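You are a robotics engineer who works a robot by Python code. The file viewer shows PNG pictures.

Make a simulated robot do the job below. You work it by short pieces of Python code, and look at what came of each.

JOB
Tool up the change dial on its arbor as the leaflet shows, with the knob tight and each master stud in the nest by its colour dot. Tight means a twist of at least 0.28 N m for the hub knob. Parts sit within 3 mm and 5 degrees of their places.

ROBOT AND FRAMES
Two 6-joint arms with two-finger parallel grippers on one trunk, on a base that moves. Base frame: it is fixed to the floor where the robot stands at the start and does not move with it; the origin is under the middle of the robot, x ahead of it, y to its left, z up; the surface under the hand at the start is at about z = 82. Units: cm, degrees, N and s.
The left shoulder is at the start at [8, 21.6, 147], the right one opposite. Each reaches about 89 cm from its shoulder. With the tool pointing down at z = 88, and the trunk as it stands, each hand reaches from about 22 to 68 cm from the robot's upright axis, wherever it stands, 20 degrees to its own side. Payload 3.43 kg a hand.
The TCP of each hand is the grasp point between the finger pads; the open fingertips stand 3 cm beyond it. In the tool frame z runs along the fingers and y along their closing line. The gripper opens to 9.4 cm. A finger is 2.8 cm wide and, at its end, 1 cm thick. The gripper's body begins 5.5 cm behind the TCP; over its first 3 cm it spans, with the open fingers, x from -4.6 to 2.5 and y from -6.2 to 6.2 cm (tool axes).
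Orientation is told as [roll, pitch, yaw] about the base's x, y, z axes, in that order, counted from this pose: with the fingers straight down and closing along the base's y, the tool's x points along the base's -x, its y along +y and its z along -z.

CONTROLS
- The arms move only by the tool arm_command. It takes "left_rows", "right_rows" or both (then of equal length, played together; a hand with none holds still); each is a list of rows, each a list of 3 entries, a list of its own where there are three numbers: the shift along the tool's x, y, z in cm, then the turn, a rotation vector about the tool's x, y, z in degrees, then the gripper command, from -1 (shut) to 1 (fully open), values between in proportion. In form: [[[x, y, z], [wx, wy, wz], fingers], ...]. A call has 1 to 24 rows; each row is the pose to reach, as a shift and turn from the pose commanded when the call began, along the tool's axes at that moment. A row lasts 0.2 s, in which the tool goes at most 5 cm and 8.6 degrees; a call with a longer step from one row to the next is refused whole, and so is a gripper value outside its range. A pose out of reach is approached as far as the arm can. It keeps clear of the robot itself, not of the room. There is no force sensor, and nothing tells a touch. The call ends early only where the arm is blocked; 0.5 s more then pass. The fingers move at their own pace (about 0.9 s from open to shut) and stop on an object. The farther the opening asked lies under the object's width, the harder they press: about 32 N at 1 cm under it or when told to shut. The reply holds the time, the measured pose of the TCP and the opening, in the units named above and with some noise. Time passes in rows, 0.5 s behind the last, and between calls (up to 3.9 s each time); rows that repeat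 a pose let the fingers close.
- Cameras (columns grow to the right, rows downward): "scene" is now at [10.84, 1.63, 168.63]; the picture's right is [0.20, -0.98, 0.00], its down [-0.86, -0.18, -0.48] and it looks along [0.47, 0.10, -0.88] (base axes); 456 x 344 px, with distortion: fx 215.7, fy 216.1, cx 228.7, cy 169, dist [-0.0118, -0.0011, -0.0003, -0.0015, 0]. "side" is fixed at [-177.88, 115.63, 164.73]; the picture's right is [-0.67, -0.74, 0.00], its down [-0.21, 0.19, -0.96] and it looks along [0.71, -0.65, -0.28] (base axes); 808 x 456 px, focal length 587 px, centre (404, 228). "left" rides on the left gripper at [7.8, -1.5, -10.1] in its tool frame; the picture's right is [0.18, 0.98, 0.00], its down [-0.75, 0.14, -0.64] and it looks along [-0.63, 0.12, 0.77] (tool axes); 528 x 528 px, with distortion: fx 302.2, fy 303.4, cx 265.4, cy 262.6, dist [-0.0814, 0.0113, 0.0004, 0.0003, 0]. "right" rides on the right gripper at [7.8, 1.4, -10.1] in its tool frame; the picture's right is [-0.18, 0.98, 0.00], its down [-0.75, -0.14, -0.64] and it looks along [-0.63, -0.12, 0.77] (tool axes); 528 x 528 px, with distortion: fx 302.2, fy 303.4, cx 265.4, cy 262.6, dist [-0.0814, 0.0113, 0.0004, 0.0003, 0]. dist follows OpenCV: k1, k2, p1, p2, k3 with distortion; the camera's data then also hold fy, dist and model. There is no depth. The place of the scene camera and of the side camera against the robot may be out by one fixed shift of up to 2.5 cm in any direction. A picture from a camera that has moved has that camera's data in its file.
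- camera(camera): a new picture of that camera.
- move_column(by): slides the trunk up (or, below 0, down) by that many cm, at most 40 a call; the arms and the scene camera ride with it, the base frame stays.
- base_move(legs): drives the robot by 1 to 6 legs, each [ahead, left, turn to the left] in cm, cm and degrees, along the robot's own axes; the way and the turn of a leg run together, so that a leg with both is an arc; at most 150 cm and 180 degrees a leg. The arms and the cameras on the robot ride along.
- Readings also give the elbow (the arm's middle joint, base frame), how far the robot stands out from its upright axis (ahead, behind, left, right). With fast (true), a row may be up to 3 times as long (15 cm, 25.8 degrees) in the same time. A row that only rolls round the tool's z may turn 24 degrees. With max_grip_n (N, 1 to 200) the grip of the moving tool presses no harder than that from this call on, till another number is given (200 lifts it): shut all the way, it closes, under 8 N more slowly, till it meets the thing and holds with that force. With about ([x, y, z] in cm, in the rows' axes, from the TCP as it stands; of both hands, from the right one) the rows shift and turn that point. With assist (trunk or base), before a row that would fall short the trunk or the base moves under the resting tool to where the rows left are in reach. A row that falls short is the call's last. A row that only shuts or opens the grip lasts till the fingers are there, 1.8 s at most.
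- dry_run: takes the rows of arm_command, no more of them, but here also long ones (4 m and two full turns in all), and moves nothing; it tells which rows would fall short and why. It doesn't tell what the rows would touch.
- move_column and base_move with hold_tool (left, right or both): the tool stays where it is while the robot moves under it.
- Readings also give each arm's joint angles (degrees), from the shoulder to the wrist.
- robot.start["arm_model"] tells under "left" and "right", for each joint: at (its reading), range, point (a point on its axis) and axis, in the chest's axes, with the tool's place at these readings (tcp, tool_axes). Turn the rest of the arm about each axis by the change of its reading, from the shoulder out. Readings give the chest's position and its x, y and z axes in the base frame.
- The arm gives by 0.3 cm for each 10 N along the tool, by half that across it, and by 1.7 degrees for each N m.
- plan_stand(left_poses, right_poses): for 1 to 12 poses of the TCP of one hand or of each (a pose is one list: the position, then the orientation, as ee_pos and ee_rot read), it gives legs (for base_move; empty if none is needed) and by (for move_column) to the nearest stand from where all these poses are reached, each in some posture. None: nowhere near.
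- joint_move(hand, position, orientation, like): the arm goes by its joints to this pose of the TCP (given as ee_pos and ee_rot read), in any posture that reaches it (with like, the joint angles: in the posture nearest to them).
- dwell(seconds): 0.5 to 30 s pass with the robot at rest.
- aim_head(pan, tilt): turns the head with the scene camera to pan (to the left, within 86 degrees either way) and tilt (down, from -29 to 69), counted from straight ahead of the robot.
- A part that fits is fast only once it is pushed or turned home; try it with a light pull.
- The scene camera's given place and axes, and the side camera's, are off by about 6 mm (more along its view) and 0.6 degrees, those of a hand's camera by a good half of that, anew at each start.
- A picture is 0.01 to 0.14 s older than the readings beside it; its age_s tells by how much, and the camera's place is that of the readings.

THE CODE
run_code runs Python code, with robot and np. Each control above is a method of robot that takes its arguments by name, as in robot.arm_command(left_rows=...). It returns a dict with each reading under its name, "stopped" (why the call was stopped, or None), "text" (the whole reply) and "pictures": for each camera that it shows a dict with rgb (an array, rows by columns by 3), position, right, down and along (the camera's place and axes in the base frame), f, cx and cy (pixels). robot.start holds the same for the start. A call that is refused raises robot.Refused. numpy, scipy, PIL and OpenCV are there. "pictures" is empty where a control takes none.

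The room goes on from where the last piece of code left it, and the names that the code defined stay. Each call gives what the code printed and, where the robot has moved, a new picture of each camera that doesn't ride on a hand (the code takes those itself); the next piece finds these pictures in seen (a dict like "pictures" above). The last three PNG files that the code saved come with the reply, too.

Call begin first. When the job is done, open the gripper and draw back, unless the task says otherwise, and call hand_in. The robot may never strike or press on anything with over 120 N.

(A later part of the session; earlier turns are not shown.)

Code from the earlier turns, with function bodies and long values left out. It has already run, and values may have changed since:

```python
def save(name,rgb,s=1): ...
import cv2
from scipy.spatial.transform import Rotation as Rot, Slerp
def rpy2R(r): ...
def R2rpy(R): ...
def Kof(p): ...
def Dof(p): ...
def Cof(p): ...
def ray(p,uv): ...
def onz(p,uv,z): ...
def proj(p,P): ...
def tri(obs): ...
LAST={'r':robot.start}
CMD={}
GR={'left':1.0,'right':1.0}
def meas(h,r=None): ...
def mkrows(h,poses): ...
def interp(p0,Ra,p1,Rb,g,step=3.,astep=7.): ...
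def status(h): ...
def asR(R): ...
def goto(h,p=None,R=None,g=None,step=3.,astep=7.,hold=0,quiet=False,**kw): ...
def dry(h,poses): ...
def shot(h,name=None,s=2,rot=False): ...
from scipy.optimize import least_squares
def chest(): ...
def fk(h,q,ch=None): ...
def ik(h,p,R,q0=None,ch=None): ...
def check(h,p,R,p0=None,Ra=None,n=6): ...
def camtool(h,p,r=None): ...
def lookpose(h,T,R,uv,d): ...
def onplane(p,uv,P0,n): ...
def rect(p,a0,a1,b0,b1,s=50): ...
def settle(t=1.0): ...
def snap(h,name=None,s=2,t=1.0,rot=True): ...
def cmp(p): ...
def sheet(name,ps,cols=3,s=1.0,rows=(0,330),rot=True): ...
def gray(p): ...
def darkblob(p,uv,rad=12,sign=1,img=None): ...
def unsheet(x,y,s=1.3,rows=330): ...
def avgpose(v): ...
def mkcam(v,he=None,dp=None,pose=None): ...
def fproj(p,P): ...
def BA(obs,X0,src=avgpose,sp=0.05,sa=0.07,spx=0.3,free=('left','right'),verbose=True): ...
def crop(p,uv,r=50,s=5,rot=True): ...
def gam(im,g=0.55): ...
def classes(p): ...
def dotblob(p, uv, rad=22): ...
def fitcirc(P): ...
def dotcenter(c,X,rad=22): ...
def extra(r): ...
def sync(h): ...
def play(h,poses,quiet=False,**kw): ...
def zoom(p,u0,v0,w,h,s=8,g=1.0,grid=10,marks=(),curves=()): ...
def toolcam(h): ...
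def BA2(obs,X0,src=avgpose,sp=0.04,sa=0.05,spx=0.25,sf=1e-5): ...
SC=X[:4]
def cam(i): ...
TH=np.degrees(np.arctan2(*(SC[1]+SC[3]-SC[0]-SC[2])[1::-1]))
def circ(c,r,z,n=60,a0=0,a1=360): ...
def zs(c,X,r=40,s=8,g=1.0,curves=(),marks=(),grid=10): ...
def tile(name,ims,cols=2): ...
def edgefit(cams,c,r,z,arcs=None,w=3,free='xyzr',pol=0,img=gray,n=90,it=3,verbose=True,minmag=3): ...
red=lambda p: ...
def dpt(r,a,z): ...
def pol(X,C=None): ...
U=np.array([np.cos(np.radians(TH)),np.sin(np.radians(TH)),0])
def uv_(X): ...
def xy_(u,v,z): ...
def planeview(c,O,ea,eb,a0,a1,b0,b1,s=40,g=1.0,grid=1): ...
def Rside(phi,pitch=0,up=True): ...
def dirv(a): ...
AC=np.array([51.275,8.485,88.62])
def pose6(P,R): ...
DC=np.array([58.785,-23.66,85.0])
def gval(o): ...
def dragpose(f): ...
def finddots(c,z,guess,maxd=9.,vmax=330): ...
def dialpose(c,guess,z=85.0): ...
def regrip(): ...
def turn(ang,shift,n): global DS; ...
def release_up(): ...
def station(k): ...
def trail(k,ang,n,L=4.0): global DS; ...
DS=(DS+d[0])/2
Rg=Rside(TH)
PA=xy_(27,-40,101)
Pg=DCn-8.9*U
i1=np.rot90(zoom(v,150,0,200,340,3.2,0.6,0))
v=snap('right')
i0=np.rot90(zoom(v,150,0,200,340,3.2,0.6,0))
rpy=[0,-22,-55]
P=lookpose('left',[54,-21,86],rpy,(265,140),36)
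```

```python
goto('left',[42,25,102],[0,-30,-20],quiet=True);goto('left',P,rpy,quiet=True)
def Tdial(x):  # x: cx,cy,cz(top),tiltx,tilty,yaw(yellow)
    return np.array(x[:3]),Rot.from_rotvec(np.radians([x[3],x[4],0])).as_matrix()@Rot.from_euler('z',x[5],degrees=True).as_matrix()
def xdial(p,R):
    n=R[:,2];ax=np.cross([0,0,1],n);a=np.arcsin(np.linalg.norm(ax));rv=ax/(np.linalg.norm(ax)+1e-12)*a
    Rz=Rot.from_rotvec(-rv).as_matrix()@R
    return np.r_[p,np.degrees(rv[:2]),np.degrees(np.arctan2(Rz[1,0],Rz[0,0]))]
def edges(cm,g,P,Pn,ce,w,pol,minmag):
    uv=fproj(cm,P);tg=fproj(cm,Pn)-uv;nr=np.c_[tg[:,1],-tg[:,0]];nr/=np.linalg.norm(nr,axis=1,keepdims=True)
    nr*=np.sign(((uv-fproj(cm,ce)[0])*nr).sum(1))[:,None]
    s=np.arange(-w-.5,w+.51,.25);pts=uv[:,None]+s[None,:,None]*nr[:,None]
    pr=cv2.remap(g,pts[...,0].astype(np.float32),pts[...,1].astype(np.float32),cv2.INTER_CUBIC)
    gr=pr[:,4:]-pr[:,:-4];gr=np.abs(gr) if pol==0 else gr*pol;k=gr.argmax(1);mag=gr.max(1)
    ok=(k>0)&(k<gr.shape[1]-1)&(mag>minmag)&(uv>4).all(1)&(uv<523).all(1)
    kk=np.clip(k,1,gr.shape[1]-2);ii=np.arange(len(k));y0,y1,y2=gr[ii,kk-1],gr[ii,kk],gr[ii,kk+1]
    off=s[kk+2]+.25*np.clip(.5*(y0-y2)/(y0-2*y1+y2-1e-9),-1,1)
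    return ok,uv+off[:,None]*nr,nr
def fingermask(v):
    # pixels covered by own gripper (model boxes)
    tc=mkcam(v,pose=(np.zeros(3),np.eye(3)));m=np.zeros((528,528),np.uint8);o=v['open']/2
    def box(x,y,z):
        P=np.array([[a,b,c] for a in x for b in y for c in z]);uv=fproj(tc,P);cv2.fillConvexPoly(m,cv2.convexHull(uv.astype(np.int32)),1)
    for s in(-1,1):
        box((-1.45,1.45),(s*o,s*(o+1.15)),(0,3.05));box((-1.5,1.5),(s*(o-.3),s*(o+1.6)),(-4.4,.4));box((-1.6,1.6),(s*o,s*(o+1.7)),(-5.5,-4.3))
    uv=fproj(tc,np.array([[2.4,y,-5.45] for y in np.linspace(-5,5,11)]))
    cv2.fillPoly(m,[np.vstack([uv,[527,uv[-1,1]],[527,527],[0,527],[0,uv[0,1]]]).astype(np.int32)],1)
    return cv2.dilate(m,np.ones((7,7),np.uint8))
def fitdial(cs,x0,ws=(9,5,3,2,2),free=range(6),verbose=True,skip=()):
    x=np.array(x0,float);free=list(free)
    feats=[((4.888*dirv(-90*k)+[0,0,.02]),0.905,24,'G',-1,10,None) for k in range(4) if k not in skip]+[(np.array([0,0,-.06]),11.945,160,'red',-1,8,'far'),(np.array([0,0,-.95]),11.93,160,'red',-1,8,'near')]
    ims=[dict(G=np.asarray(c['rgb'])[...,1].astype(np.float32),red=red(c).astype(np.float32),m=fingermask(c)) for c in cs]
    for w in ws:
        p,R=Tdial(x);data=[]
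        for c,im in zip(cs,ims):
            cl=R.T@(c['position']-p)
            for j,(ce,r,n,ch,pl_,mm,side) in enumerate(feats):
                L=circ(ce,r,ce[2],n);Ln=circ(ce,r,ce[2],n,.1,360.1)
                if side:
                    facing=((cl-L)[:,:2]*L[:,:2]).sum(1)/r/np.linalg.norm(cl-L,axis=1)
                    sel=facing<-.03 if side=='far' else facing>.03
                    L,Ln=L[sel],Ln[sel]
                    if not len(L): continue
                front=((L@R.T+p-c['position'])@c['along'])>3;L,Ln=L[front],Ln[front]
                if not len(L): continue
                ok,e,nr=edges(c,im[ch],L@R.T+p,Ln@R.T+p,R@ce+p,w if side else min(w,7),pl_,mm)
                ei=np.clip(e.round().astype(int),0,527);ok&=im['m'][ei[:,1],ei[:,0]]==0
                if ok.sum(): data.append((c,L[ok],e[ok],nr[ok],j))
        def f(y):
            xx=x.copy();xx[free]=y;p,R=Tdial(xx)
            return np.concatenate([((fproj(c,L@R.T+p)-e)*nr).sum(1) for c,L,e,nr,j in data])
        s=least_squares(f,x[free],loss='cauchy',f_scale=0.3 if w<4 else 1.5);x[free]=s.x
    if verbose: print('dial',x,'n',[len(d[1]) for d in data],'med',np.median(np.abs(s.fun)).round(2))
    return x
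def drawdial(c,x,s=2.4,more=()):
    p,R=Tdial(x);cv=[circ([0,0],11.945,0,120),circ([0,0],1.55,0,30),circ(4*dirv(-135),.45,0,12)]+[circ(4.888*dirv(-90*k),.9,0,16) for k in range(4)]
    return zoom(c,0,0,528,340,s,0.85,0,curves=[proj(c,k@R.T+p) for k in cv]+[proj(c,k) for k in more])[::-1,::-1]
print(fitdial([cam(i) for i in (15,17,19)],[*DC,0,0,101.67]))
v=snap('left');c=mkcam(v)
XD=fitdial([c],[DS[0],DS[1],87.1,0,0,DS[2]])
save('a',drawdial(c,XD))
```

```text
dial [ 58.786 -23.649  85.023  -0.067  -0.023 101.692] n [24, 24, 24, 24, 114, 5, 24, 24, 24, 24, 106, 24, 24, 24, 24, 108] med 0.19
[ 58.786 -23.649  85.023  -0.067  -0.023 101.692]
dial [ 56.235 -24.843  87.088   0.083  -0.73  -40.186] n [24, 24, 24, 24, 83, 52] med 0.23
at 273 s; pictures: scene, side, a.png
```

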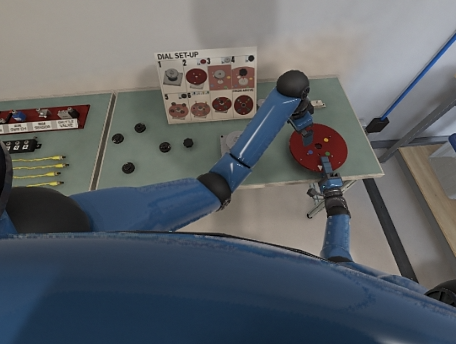

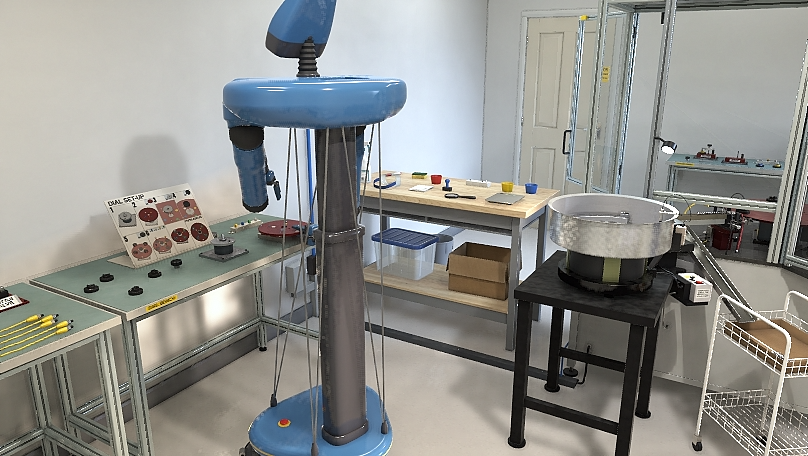

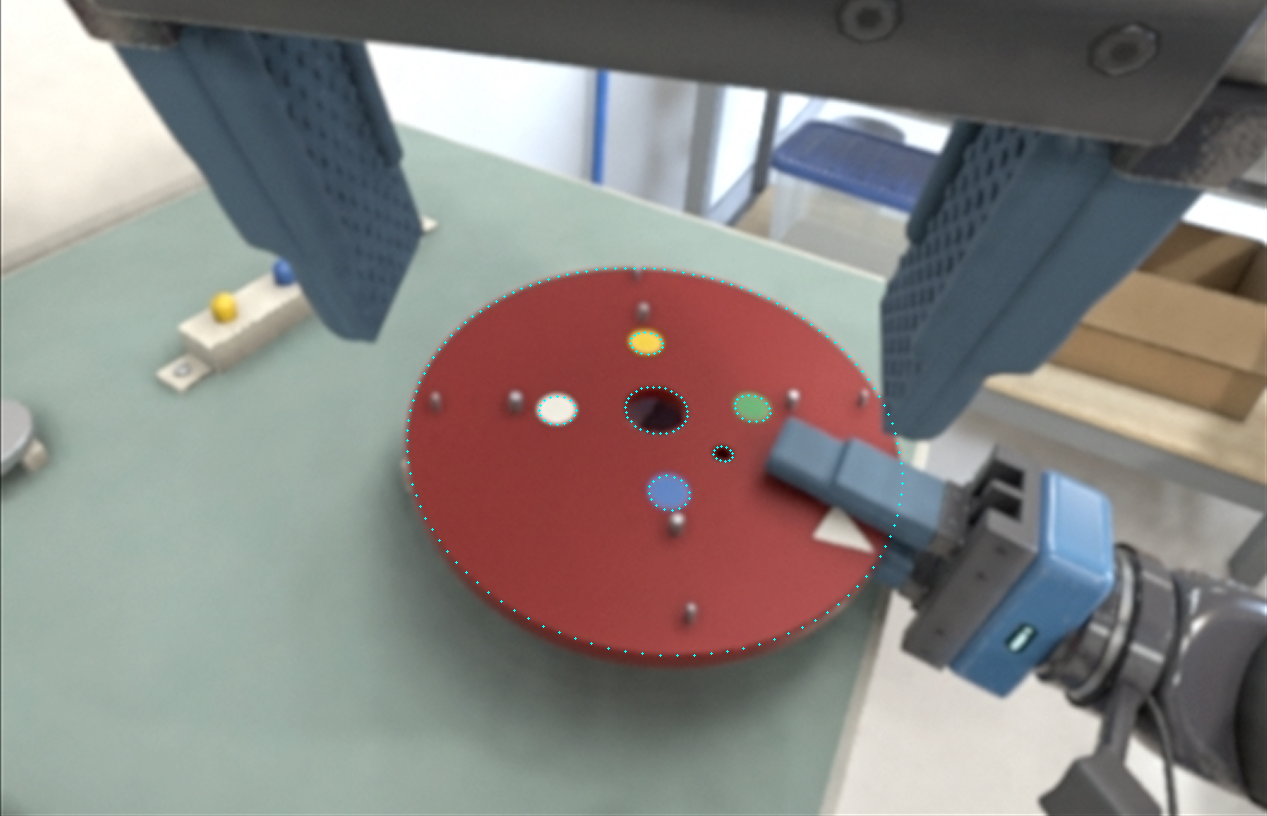

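```python
def moved(h,xa,xb):
    pa,Ra=Tdial(xa);pb,Rb=Tdial(xb);p,R=CMD[h];D=Rb@Ra.T
    return pb+D@(p-pa),D@R
YAWF=196.8-225
rpy=[0,-22,-40];PLv=lookpose('left',[51.3,8.5,91],rpy,(265,135),27);print(PLv,check('left',PLv,rpy))
goto('left',PLv,rpy,quiet=True);vref=snap('left');c=mkcam(vref)
for k,X in enumerate(SC):
    b=darkblob(c,proj(c,X),11)
    if b: print(k,(b[0]-proj(c,X)).round(2),b[2])
x1=np.array([XD[0],XD[1],93.6,0,0,XD[5]]);x2=np.array([AC[0],AC[1],93.6,0,0,YAWF])
T1=moved('right',XD,x1);T2=moved('right',XD,x2)
print(T1[0],T2[0],check('right',*T1),check('right',*T2,*T1))
dry('right',[T1,T2])
save('a',vref['rgb'][::-1,::-1][180:],2)
```

```text
[ 46.792  12.311 105.547] (array([  -5.6,   19.8,    0. ,  107.9,   13. , -108.7,  -28.2]), 0, 6.3)
0 [-0.49  0.2 ] 200.41584171056746
3 [-0.57  0.14] 133.88892427682876
[ 47.666 -27.413  93.325] [43.426  4.191 93.325] (array([ 21.2,  -1. ,   0. ,  74. , -63.7,  43.1, 149.4]), 0, 22.6) (array([-30.1,  -1.8,   0. ,  74.8,   3.9,  21.3,  86.4]), 0, 26.3)
every row is in reach
at 276 s; pictures: scene, side, a.png
```

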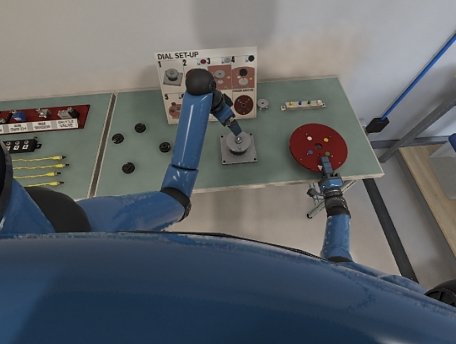

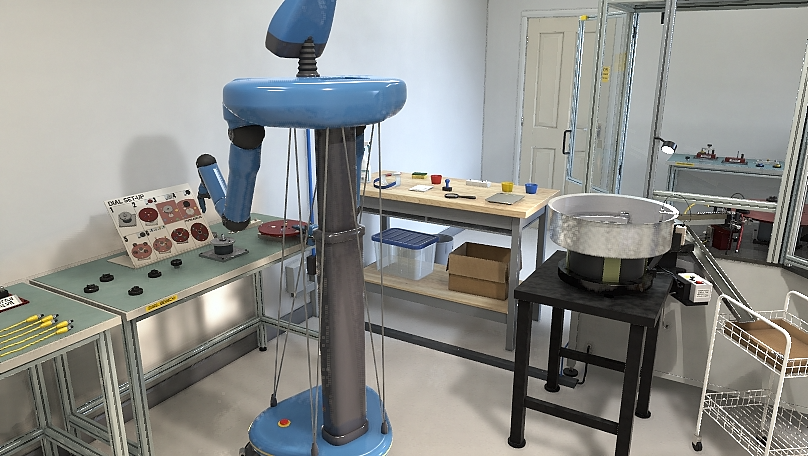

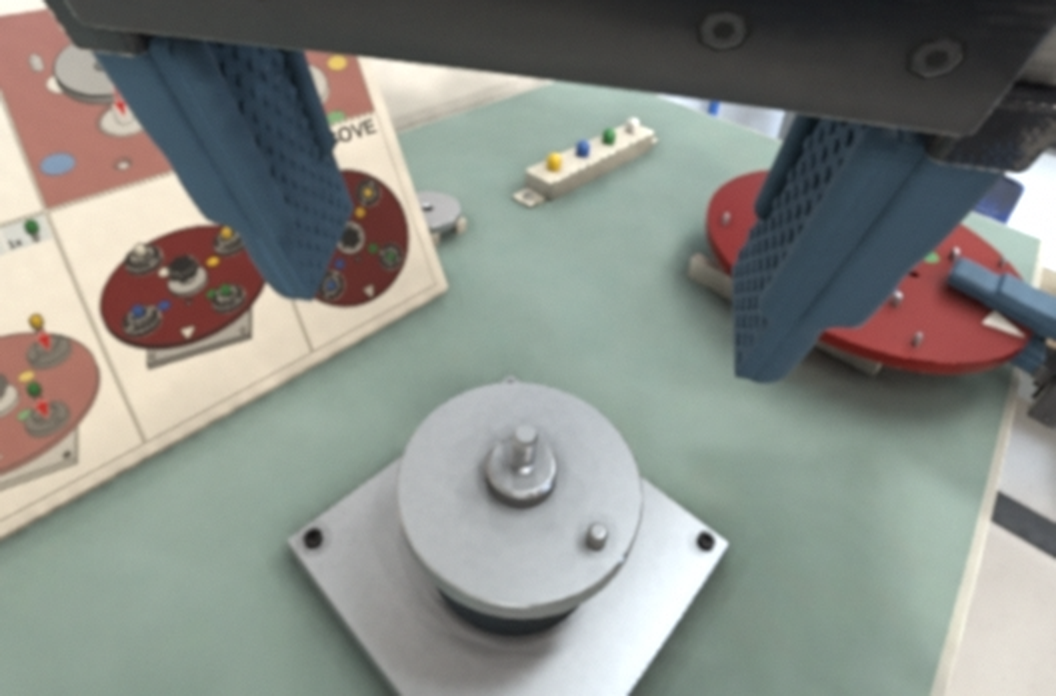

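```python
def smooth(h,p,R,n,g=None,quiet=False,**kw):
    p0,Ra=CMD[h];R=asR(R);rv=Rot.from_matrix(Ra.T@R).as_rotvec();g=GR[h] if g is None else g
    fs=[(1-np.cos(np.pi*i/n))/2 for i in range(1,n+1)]
    return play(h,[(p0+(np.array(p)-p0)*f,Ra@Rot.from_rotvec(rv*f).as_matrix(),g) for f in fs],quiet,**kw)
smooth('right',*T1,14)
assert abs(LAST['r']['right_opening']-1.7)<.1
smooth('right',*T2,24)
v=snap('left',t=1.5);status('right');c=mkcam(v)
XD=fitdial([c],x2);print('target',x2)
save('a',drawdial(c,XD,more=[circ(AC,.5,91.4,12)]))
```

```text
right t 279.1 pos [ 47.7  -27.46  93.37] rot [94.2, 0.0, -73.4] open 1.7 err [ 0.034 -0.047  0.045] aerr [-0.15  0.04 -0.12] q [21.1, -1.1, 0.0, 74.5, -63.9, 42.6, 149.7] stopped None
right t 284.9 pos [43.47  4.2  93.3 ] rot [94.3, 0.0, -61.3] open 1.7 err [ 0.044  0.009 -0.025] aerr [-0.1  -0.08 -0.  ] q [-30.0, -1.7, 0.0, 74.7, 3.8, 21.4, 86.3] stopped None
right t 286.4 pos [43.49  4.2  93.33] rot [94.3, 0.0, -61.4] open 1.7 err [0.064 0.009 0.005] aerr [-0.1  -0.08 -0.1 ] q [-30.0, -1.7, 0.0, 74.8, 3.8, 21.4, 86.3] stopped None
dial [ 51.234   8.432  93.651  -0.037   0.072 -28.191] n [24, 24, 24, 24, 87, 2] med 0.26
target [ 51.275   8.485  93.6     0.      0.    -28.2  ]
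at 286 s; pictures: scene, side, a.png
```

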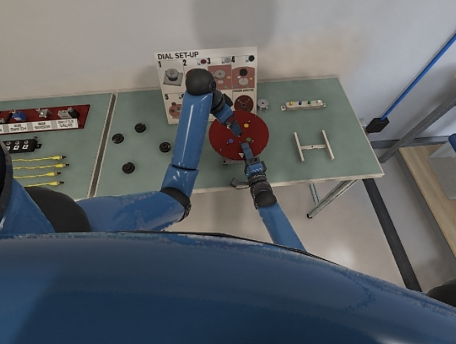

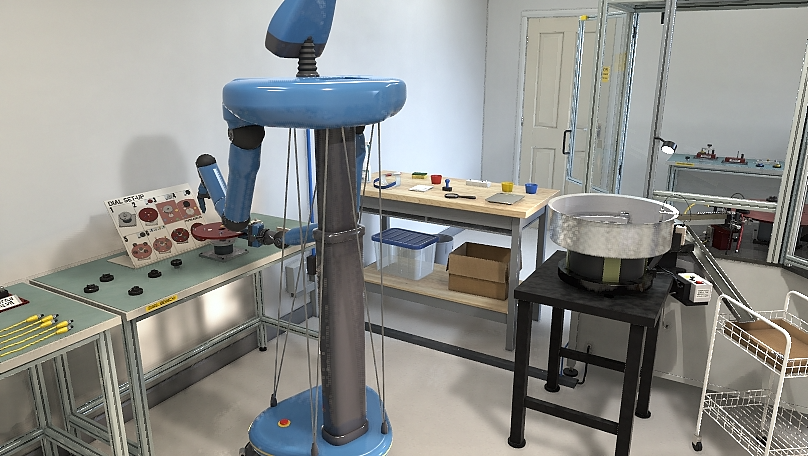

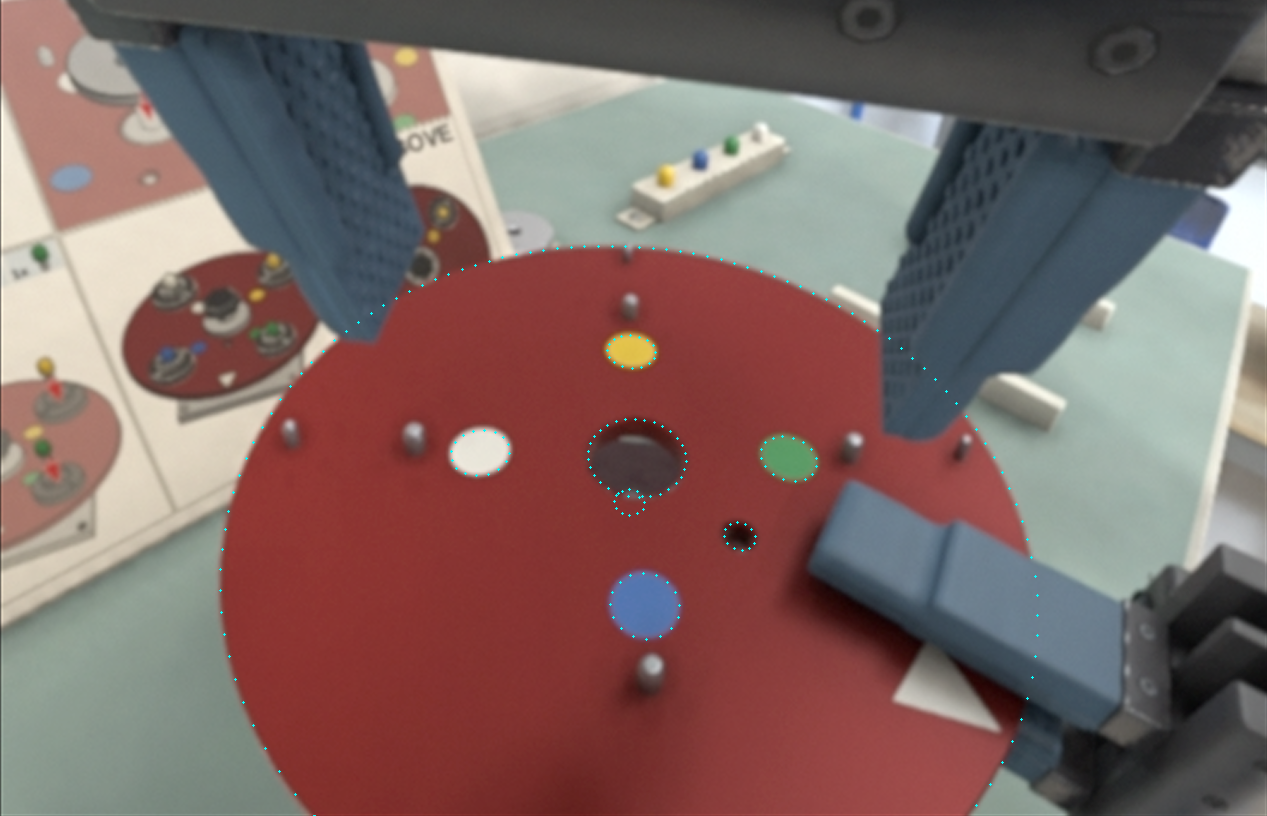

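```python
x3=np.array([AC[0],AC[1],91.0,0,0,YAWF])
smooth('right',*moved('right',XD,x3),8)
v=snap('left',t=1.5);status('right');c=mkcam(v)
XD=fitdial([c],x3);print('target',x3)
p,R=Tdial(XD)
st=edgefit([c],AC,.41,91.41,w=2,free='xy',pol=-1,n=40,it=4)
tile('a',[zs(c,[AC[0],AC[1],91],35,9,0.7,curves=[circ(AC,.41,91.41,16),circ([0,0],1.55,0,30)@R.T+p]),zs(mkcam(vref),[AC[0],AC[1],91],35,9,0.7,curves=[circ(AC,.41,91.41,16),circ(AC,1.5,88.62,30)])])
```

```text
right t 288.3 pos [43.39  4.27 90.62] rot [94.1, 0.0, -61.3] open 1.7 err [-0.076  0.024 -0.041] aerr [-0.24  0.16  0.01] q [-30.0, 0.4, 0.0, 67.4, 2.9, 26.4, 87.3] stopped None
right t 289.8 pos [43.4   4.27 90.64] rot [94.1, 0.0, -61.3] open 1.7 err [-0.066  0.024 -0.021] aerr [-0.24  0.16  0.01] q [-29.9, 0.4, 0.0, 67.4, 2.9, 26.3, 87.3] stopped None
dial [ 51.279   8.419  91.023  -0.11    0.414 -28.189] n [24, 24, 24, 24, 100] med 0.27
target [ 51.275   8.485  91.      0.      0.    -28.2  ]
circle [51.272  8.358 91.41   0.41 ] n 40 med 0.19
at 290 s; pictures: scene, side, a.png
```

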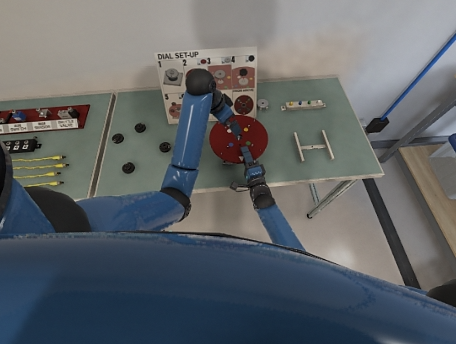

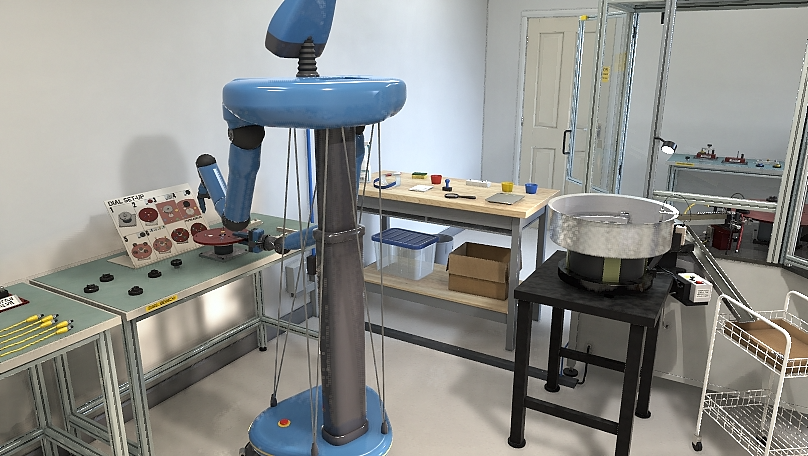

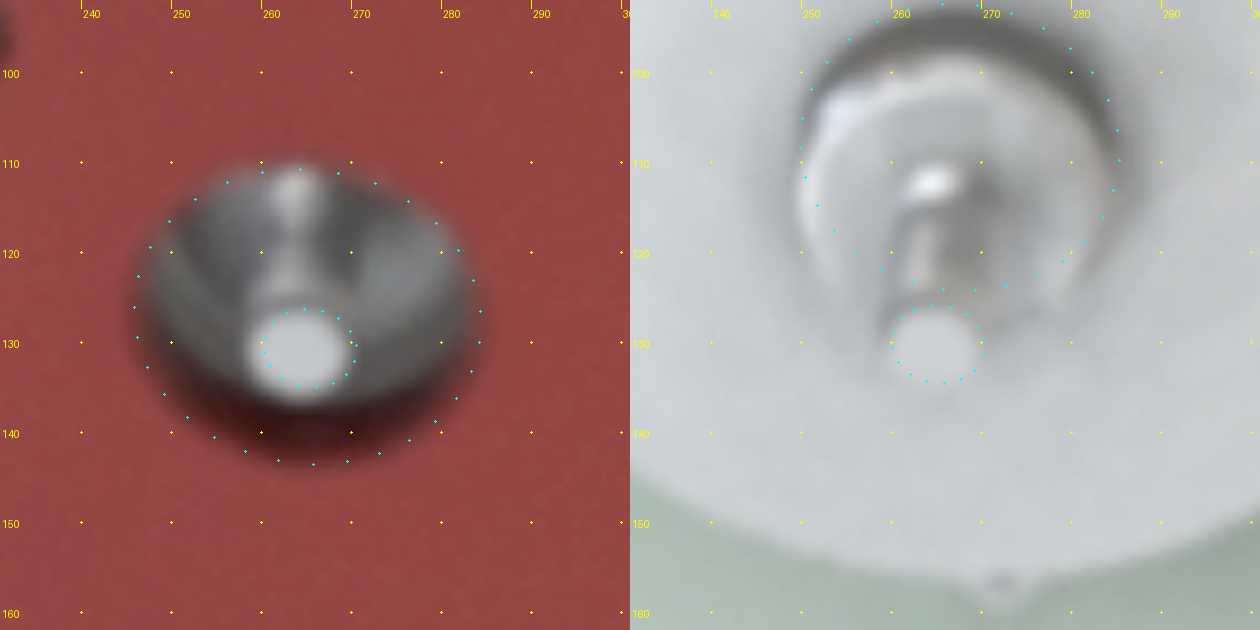

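```python
st=edgefit([c],st,.43,91.41,w=2,free='xyr',pol=-1,n=40,it=4)
x4=np.array([st[0],st[1],90.6,0,0.1,YAWF])
smooth('right',*moved('right',XD,x4),4)
v=snap('left',t=1);c=mkcam(v);XD=fitdial([c],x4,ws=(4,3,2));st=edgefit([c],st,.43,91.41,w=2,free='xyr',pol=-1,n=40,it=4)
print('offset',XD[:2]-st[:2])
assert np.linalg.norm(XD[:2]-st[:2])<0.09
goto('right',CMD['right'][0]-[0,0,0.55],step=0.1)
v=snap('left',t=0.5);c=mkcam(v);XD=fitdial([c],XD-[0,0,.55,0,0,0],ws=(6,4,3,2));st=edgefit([c],st,.43,91.41,w=2,free='xyr',pol=-1,n=40,it=4);print('offset',XD[:2]-st[:2])
p,R=Tdial(XD)
tile('a',[zs(c,[AC[0]-1.5,AC[1],90],60,9,0.7,curves=[circ([0,0],1.55,0,30)@R.T+p])],1)
```

```text
circle [51.273  8.355 91.41   0.424] n 40 med 0.14
right t 291.0 pos [43.35  4.12 90.33] rot [94.3, 0.0, -61.4] open 1.7 err [-0.111 -0.064  0.142] aerr [-0.25  0.3  -0.08] q [-29.9, 0.7, 0.0, 66.0, 2.6, 27.7, 87.5] stopped None
dial [ 51.193   8.332  90.576  -0.055   0.229 -28.144] n [24, 24, 24, 24, 100] med 0.25
circle [51.275  8.354 91.41   0.43 ] n 40 med 0.09
offset [-0.082 -0.023]
right t 293.6 pos [43.47  4.24 89.49] rot [94.3, 0.0, -61.4] open 1.7 err [ 0.009  0.056 -0.148] aerr [-0.25  0.3  -0.08] q [-29.8, 1.5, 0.0, 63.7, 2.3, 29.2, 87.8] stopped None
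dial [ 51.283   8.379  89.942  -0.143   0.276 -28.131] n [24, 24, 24, 24, 102] med 0.26
circle [51.263  8.365 91.41   0.421] n 40 med 0.12
offset [0.02  0.014]
at 294 s; pictures: scene, side, a.png
```

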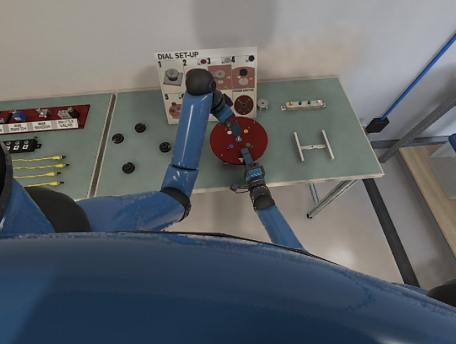

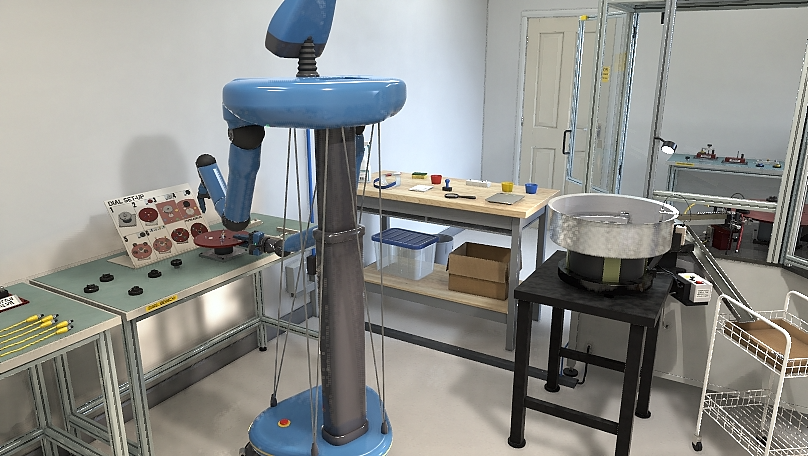

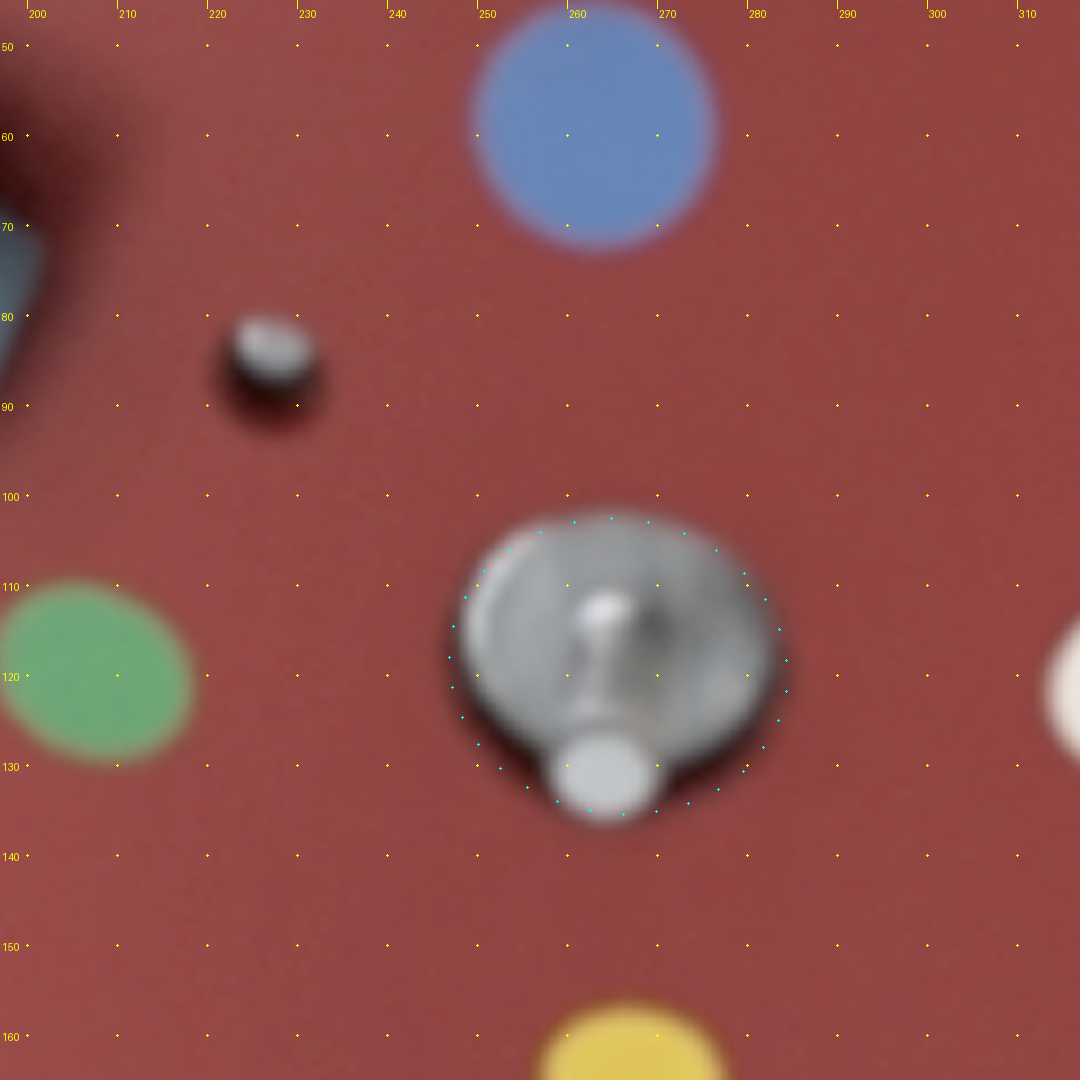

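```python
goto('right',CMD['right'][0]-[0,0,0.28],step=0.1)
goto('right',g=gval(2.2),hold=2);goto('right',g=gval(3.2),hold=2)
v=snap('left',t=0.5);c=mkcam(v);XD=fitdial([c],XD-[0,0,.35,0,0,0],ws=(6,4,3,2))
Pq,Rq=CMD['right'];goto('right',Pq-8.5*dirv(28.6)-[0,0,.2],step=1)
v=snap('left',t=0.5);c=mkcam(v);XD=fitdial([c],XD,ws=(4,3,2));p,R=Tdial(XD)
tile('a',[zs(c,[AC[0]-1.5,AC[1],90],60,9,0.7,curves=[circ([0,0],1.55,0,30)@R.T+p])],1)
```

```text
right t 295.0 pos [43.42  4.15 89.3 ] rot [94.2, 0.0, -61.4] open 1.7 err [-0.041 -0.034 -0.058] aerr [-0.3   0.39 -0.08] q [-29.9, 1.8, 0.0, 62.9, 2.4, 29.7, 87.8] stopped None
right t 296.4 pos [43.36  4.19 89.5 ] rot [94.7, -0.1, -61.3] open 2.25 err [-0.101  0.006  0.142] aerr [-0.15 -0.1   0.02] q [-29.9, 1.7, 0.0, 62.9, 2.4, 30.1, 87.7] stopped None
right t 298.2 pos [43.38  4.07 89.46] rot [94.7, -0.1, -61.3] open 3.25 err [-0.081 -0.114  0.102] aerr [-0.15 -0.1   0.02] q [-29.8, 2.1, 0.0, 62.1, 2.3, 30.4, 87.8] stopped None
dial [ 51.243   8.466  89.634  -0.012   0.237 -28.104] n [24, 24, 24, 24, 101] med 0.24
right t 300.9 pos [35.98  0.05 89.24] rot [94.7, -0.1, -61.3] open 3.25 err [-0.019 -0.066  0.082] aerr [-0.15 -0.1   0.02] q [-30.3, -11.3, 0.0, 75.6, 3.2, 30.3, 87.0] stopped None
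dial [ 51.266   8.495  89.608  -0.032   0.24  -28.09 ] n [24, 24, 24, 24, 111] med 0.21
at 301 s; pictures: scene, side, a.png
```

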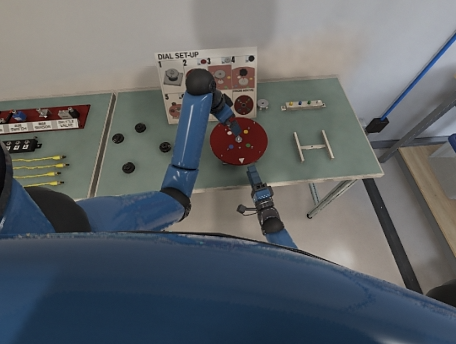

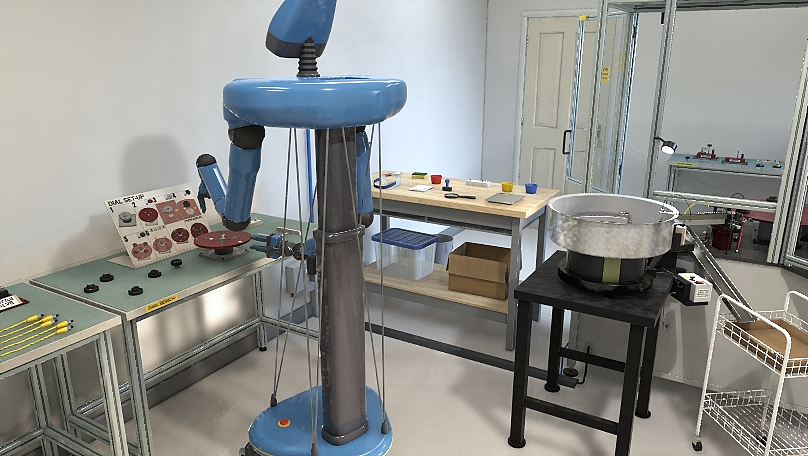

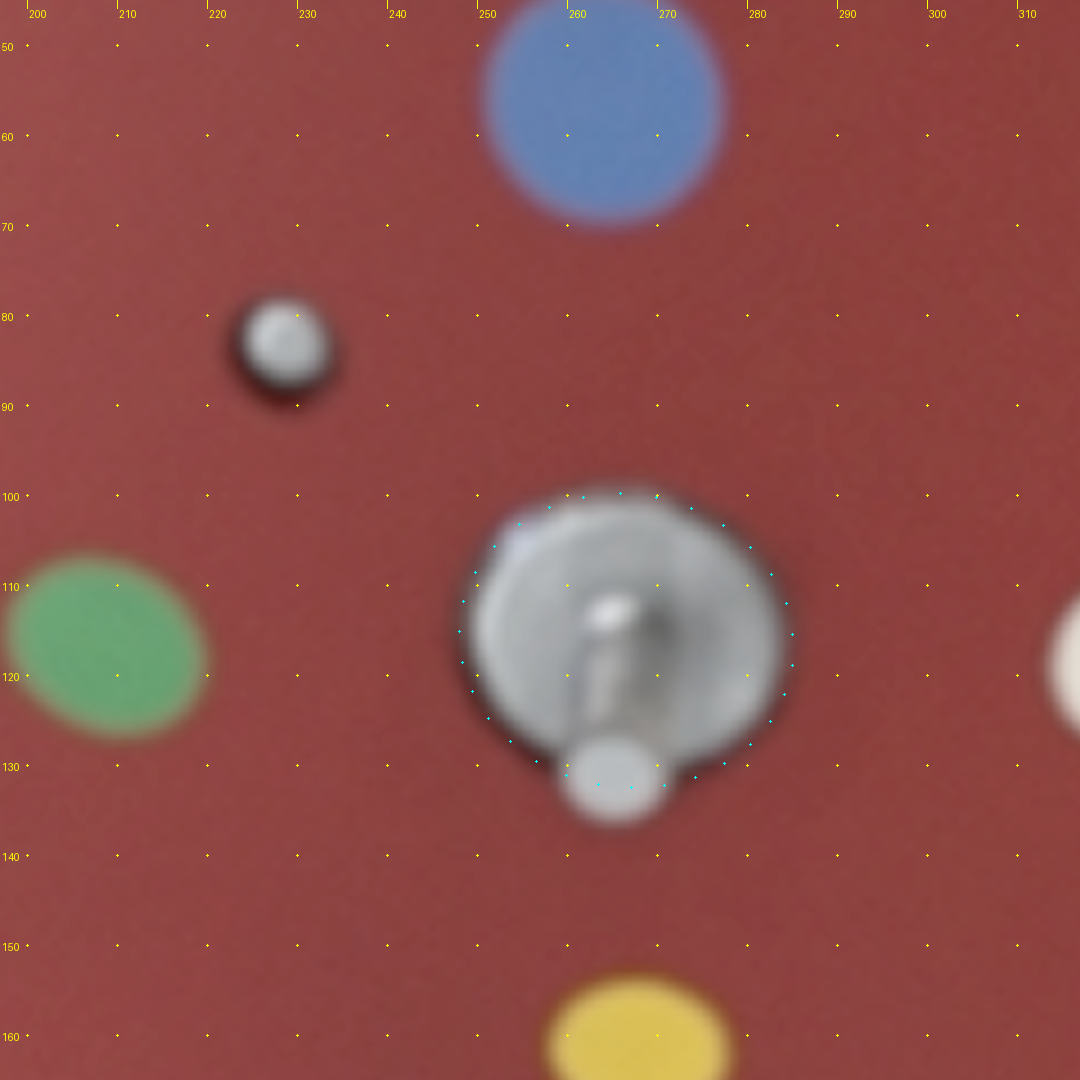

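```python
XDIAL=XD.copy()
Pq,Rq=CMD['right'];goto('right',Pq-[0,0,2.6],g=gval(7),step=1,quiet=True)
v=snap('right');c=mkcam(v)
save('a',np.rot90(zoom(c,150,0,220,330,3.6,0.6,0,curves=[proj(c,circ(AC,5.15,88.62,60))])))
goto('left',[40,30,102],[0,-28,-10],quiet=True)
goto('right',g=gval(3),quiet=True)
PB2=xy_(27,-40,93)
print(check('right',PB2,Rg))
goto('right',xy_(29,-20,92),Rside(24,2),quiet=True);goto('right',PB2,Rg)
sA=ik('right',PA,rpy2R([0,-50,10]),[26,-11,0,125,28,-72,-34])
r=robot.joint_move(hand='right',position=[float(x) for x in PA],orientation=[0.,-50.,10.],like=[float(x) for x in sA[0]]);LAST['r']=r;print(extra(r));CMD['right']=(PA,rpy2R([0,-50,10]));settle();status('right')
```

```text
(array([ 36.7, -13.3,   0. ,  88.2, -79.1,  54.9, 161.4]), 0, 10.6)
right t 309.9 pos [ 37.4  -30.6   92.85] rot [90.0, 0.1, -73.1] open 3.02 err [ 0.034 -0.058 -0.15 ] aerr [0.1  0.03 0.18] q [36.9, -13.2, 0.0, 88.2, -79.3, 55.2, 161.7] stopped None
[]
right t 315.7 pos [ 37.3  -30.54 101.02] rot [-0.1, -50.0, 10.0] open 3.02 err [-0.066  0.002  0.02 ] aerr [-0.06 -0.01 -0.08] q [25.8, -11.7, 0.0, 125.6, 28.1, -71.9, -34.2] stopped None
at 316 s; pictures: scene, side, a.png
```

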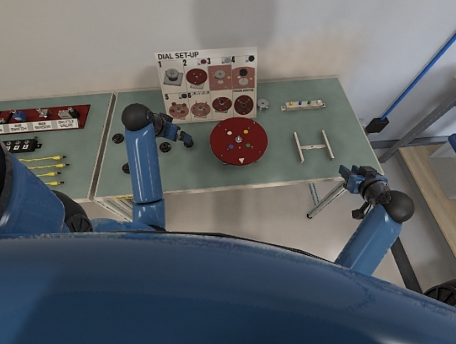

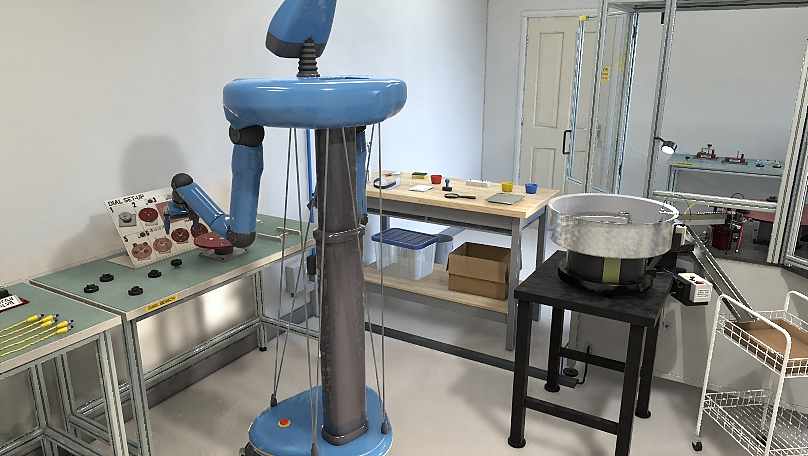

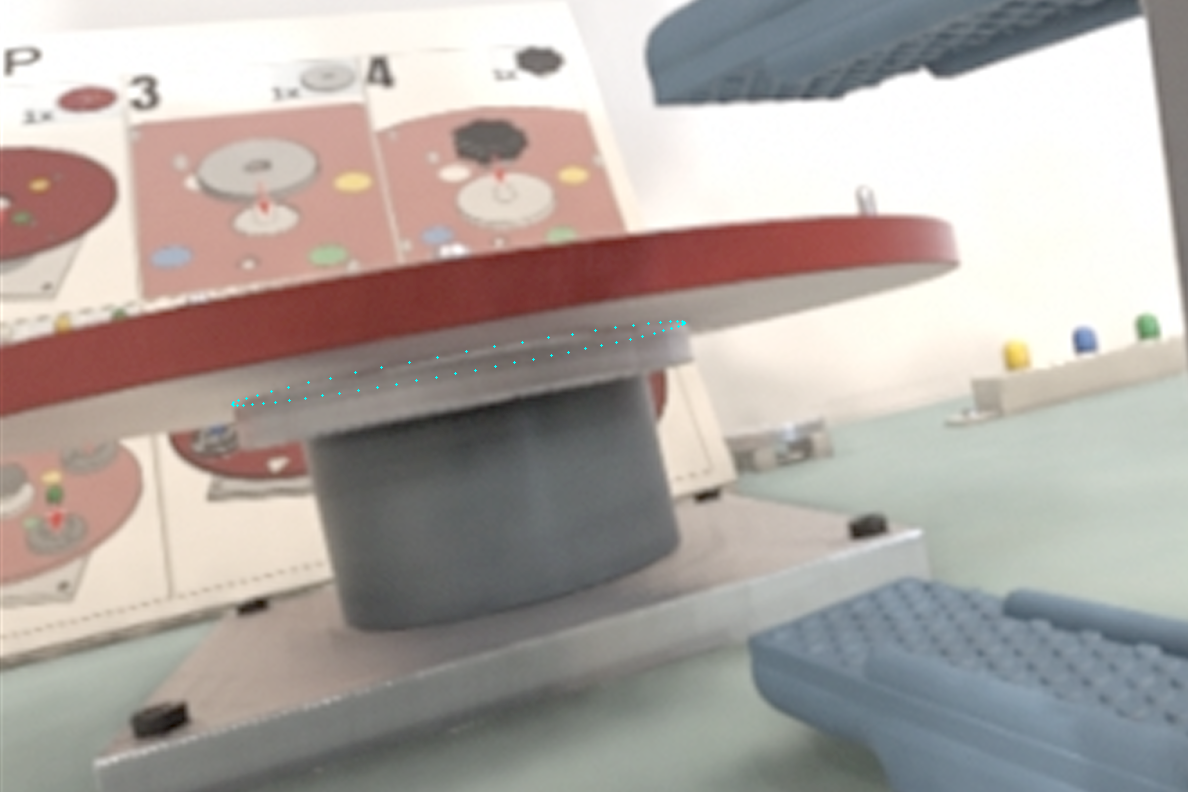

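```python
def after():
    settle(1.5)
    for h in('left','right'): sync(h)
    r=LAST['r'];print('base',r['robot x, y, heading'],'chest',r['chest position'],'L',r['left_ee_pos'],r['left_ee_rot'],'R',r['right_ee_pos'],r['right_ee_rot'])
r=robot.move_column(by=3);LAST['r']=r;print(extra(r))
r=robot.base_move(legs=[[14.6,-7.1,0],[0,0,42]]);LAST['r']=r;print(extra(r),r['stopped']);after()
WS=np.array([78.7,1.0,84.])
for rpy,d in[([0,-15,40],24),([0,-10,75],22),([0,-5,100],20)]:
    P=lookpose('right',WS,rpy,(265,130),d);print(P,uv_(P),ik('right',P,rpy))
```

```text
[]
[] None
base [4.08, -6.99, 41.6] chest [4.26, -6.99, 143.97] L [21.79, 48.72, 105.17] [-0.2, -27.9, 31.8] R [60.15, 1.69, 103.96] [0.1, -50.0, 51.7]
[77.084 -0.562 96.779] [ 73.66 -22.71  96.78] (array([ 25.7,  25. ,   0. ,  78.6,   6. , -89.9, -23.3]), 0.0, 25.1)
[78.89   0.7   95.133] [ 75.76 -22.02  95.13] (array([ 25.9,  34.4,   0. ,  60.7,   8.6, -89.9, -58.8]), 0.0, 25.1)
[78.807  2.492 93.249] [ 76.19 -20.28  93.25] (array([ 22.9,  39.7,   0. ,  48.2,   4.9, -87.2, -81.4]), 0.0, 27.8)
at 322 s; pictures: scene, side
```

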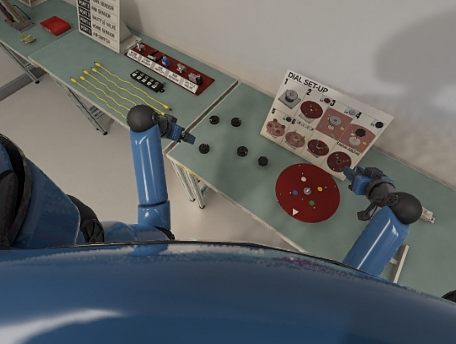

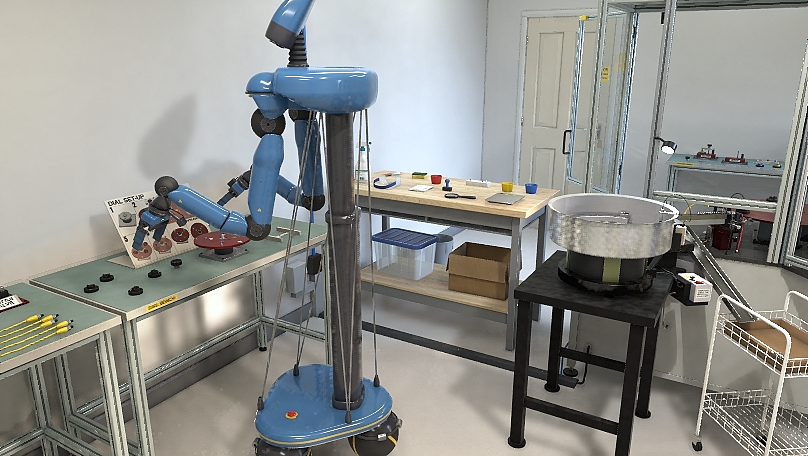

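```python
ps=[]
for P,rpy in[(xy_(64,-24,97),[0,-25,25]),(xy_(70,-28,94),[0,-15,70]),(xy_(76,-29,92),[0,-12,112])]:
    c=check('right',P,rpy);print(P,c)
    assert c[2]>1 and c[1]<0.05
    goto('right',P,rpy,g=1,quiet=True);p=snap('right');cmp(p);ps.append(p)
sheet('a',ps,2,1.3)
tile('b',[zs(mkcam(p),WS,55,6,0.9) for p in ps])
```

```text
[68.199 -4.574 97.   ] (array([ 26.7,   3.6,   0. , 106.6,   4.2, -85.6,  -9.4]), 0, 23.4)
68 cam [ 0.    0.23 -0.09] [ 0.04 -0.21 -0.21] ee [-0.07 -0.16 -0.16] [ 0.08 -0.18 -0.1 ] fk [-0.07 -0.02  0.04] [ 0.19 -0.19 -0.12] chest [  4.25  -7.   143.97]
[75.096 -6.678 94.   ] (array([ 34.4,  22.3,   0. ,  77.7,  13.3, -93. , -61.3]), 0, 22.0)
69 cam [-0.06  0.14 -0.1 ] [ 0.06 -0.23 -0.33] ee [ 0.05  0.14 -0.06] [ 0.15 -0.16 -0.43] fk [-0.02  0.11  0.03] [ 0.24 -0.11 -0.3 ] chest [  4.27  -6.99 143.97]
[81.13 -5.91 92.  ] (array([  33.9,   44.1,    0. ,   37.2,   11.7,  -84.4, -105.7]), 0, 22.3)
70 cam [-0.01  0.34  0.04] [-0.18  0.18 -0.34] ee [0.03 0.16 0.09] [-0.11  0.27 -0.14] fk [0.02 0.13 0.12] [-0.12  0.18 -0.26] chest [  4.26  -7.   143.97]
at 331 s; pictures: scene, side, a.png, b.png
```

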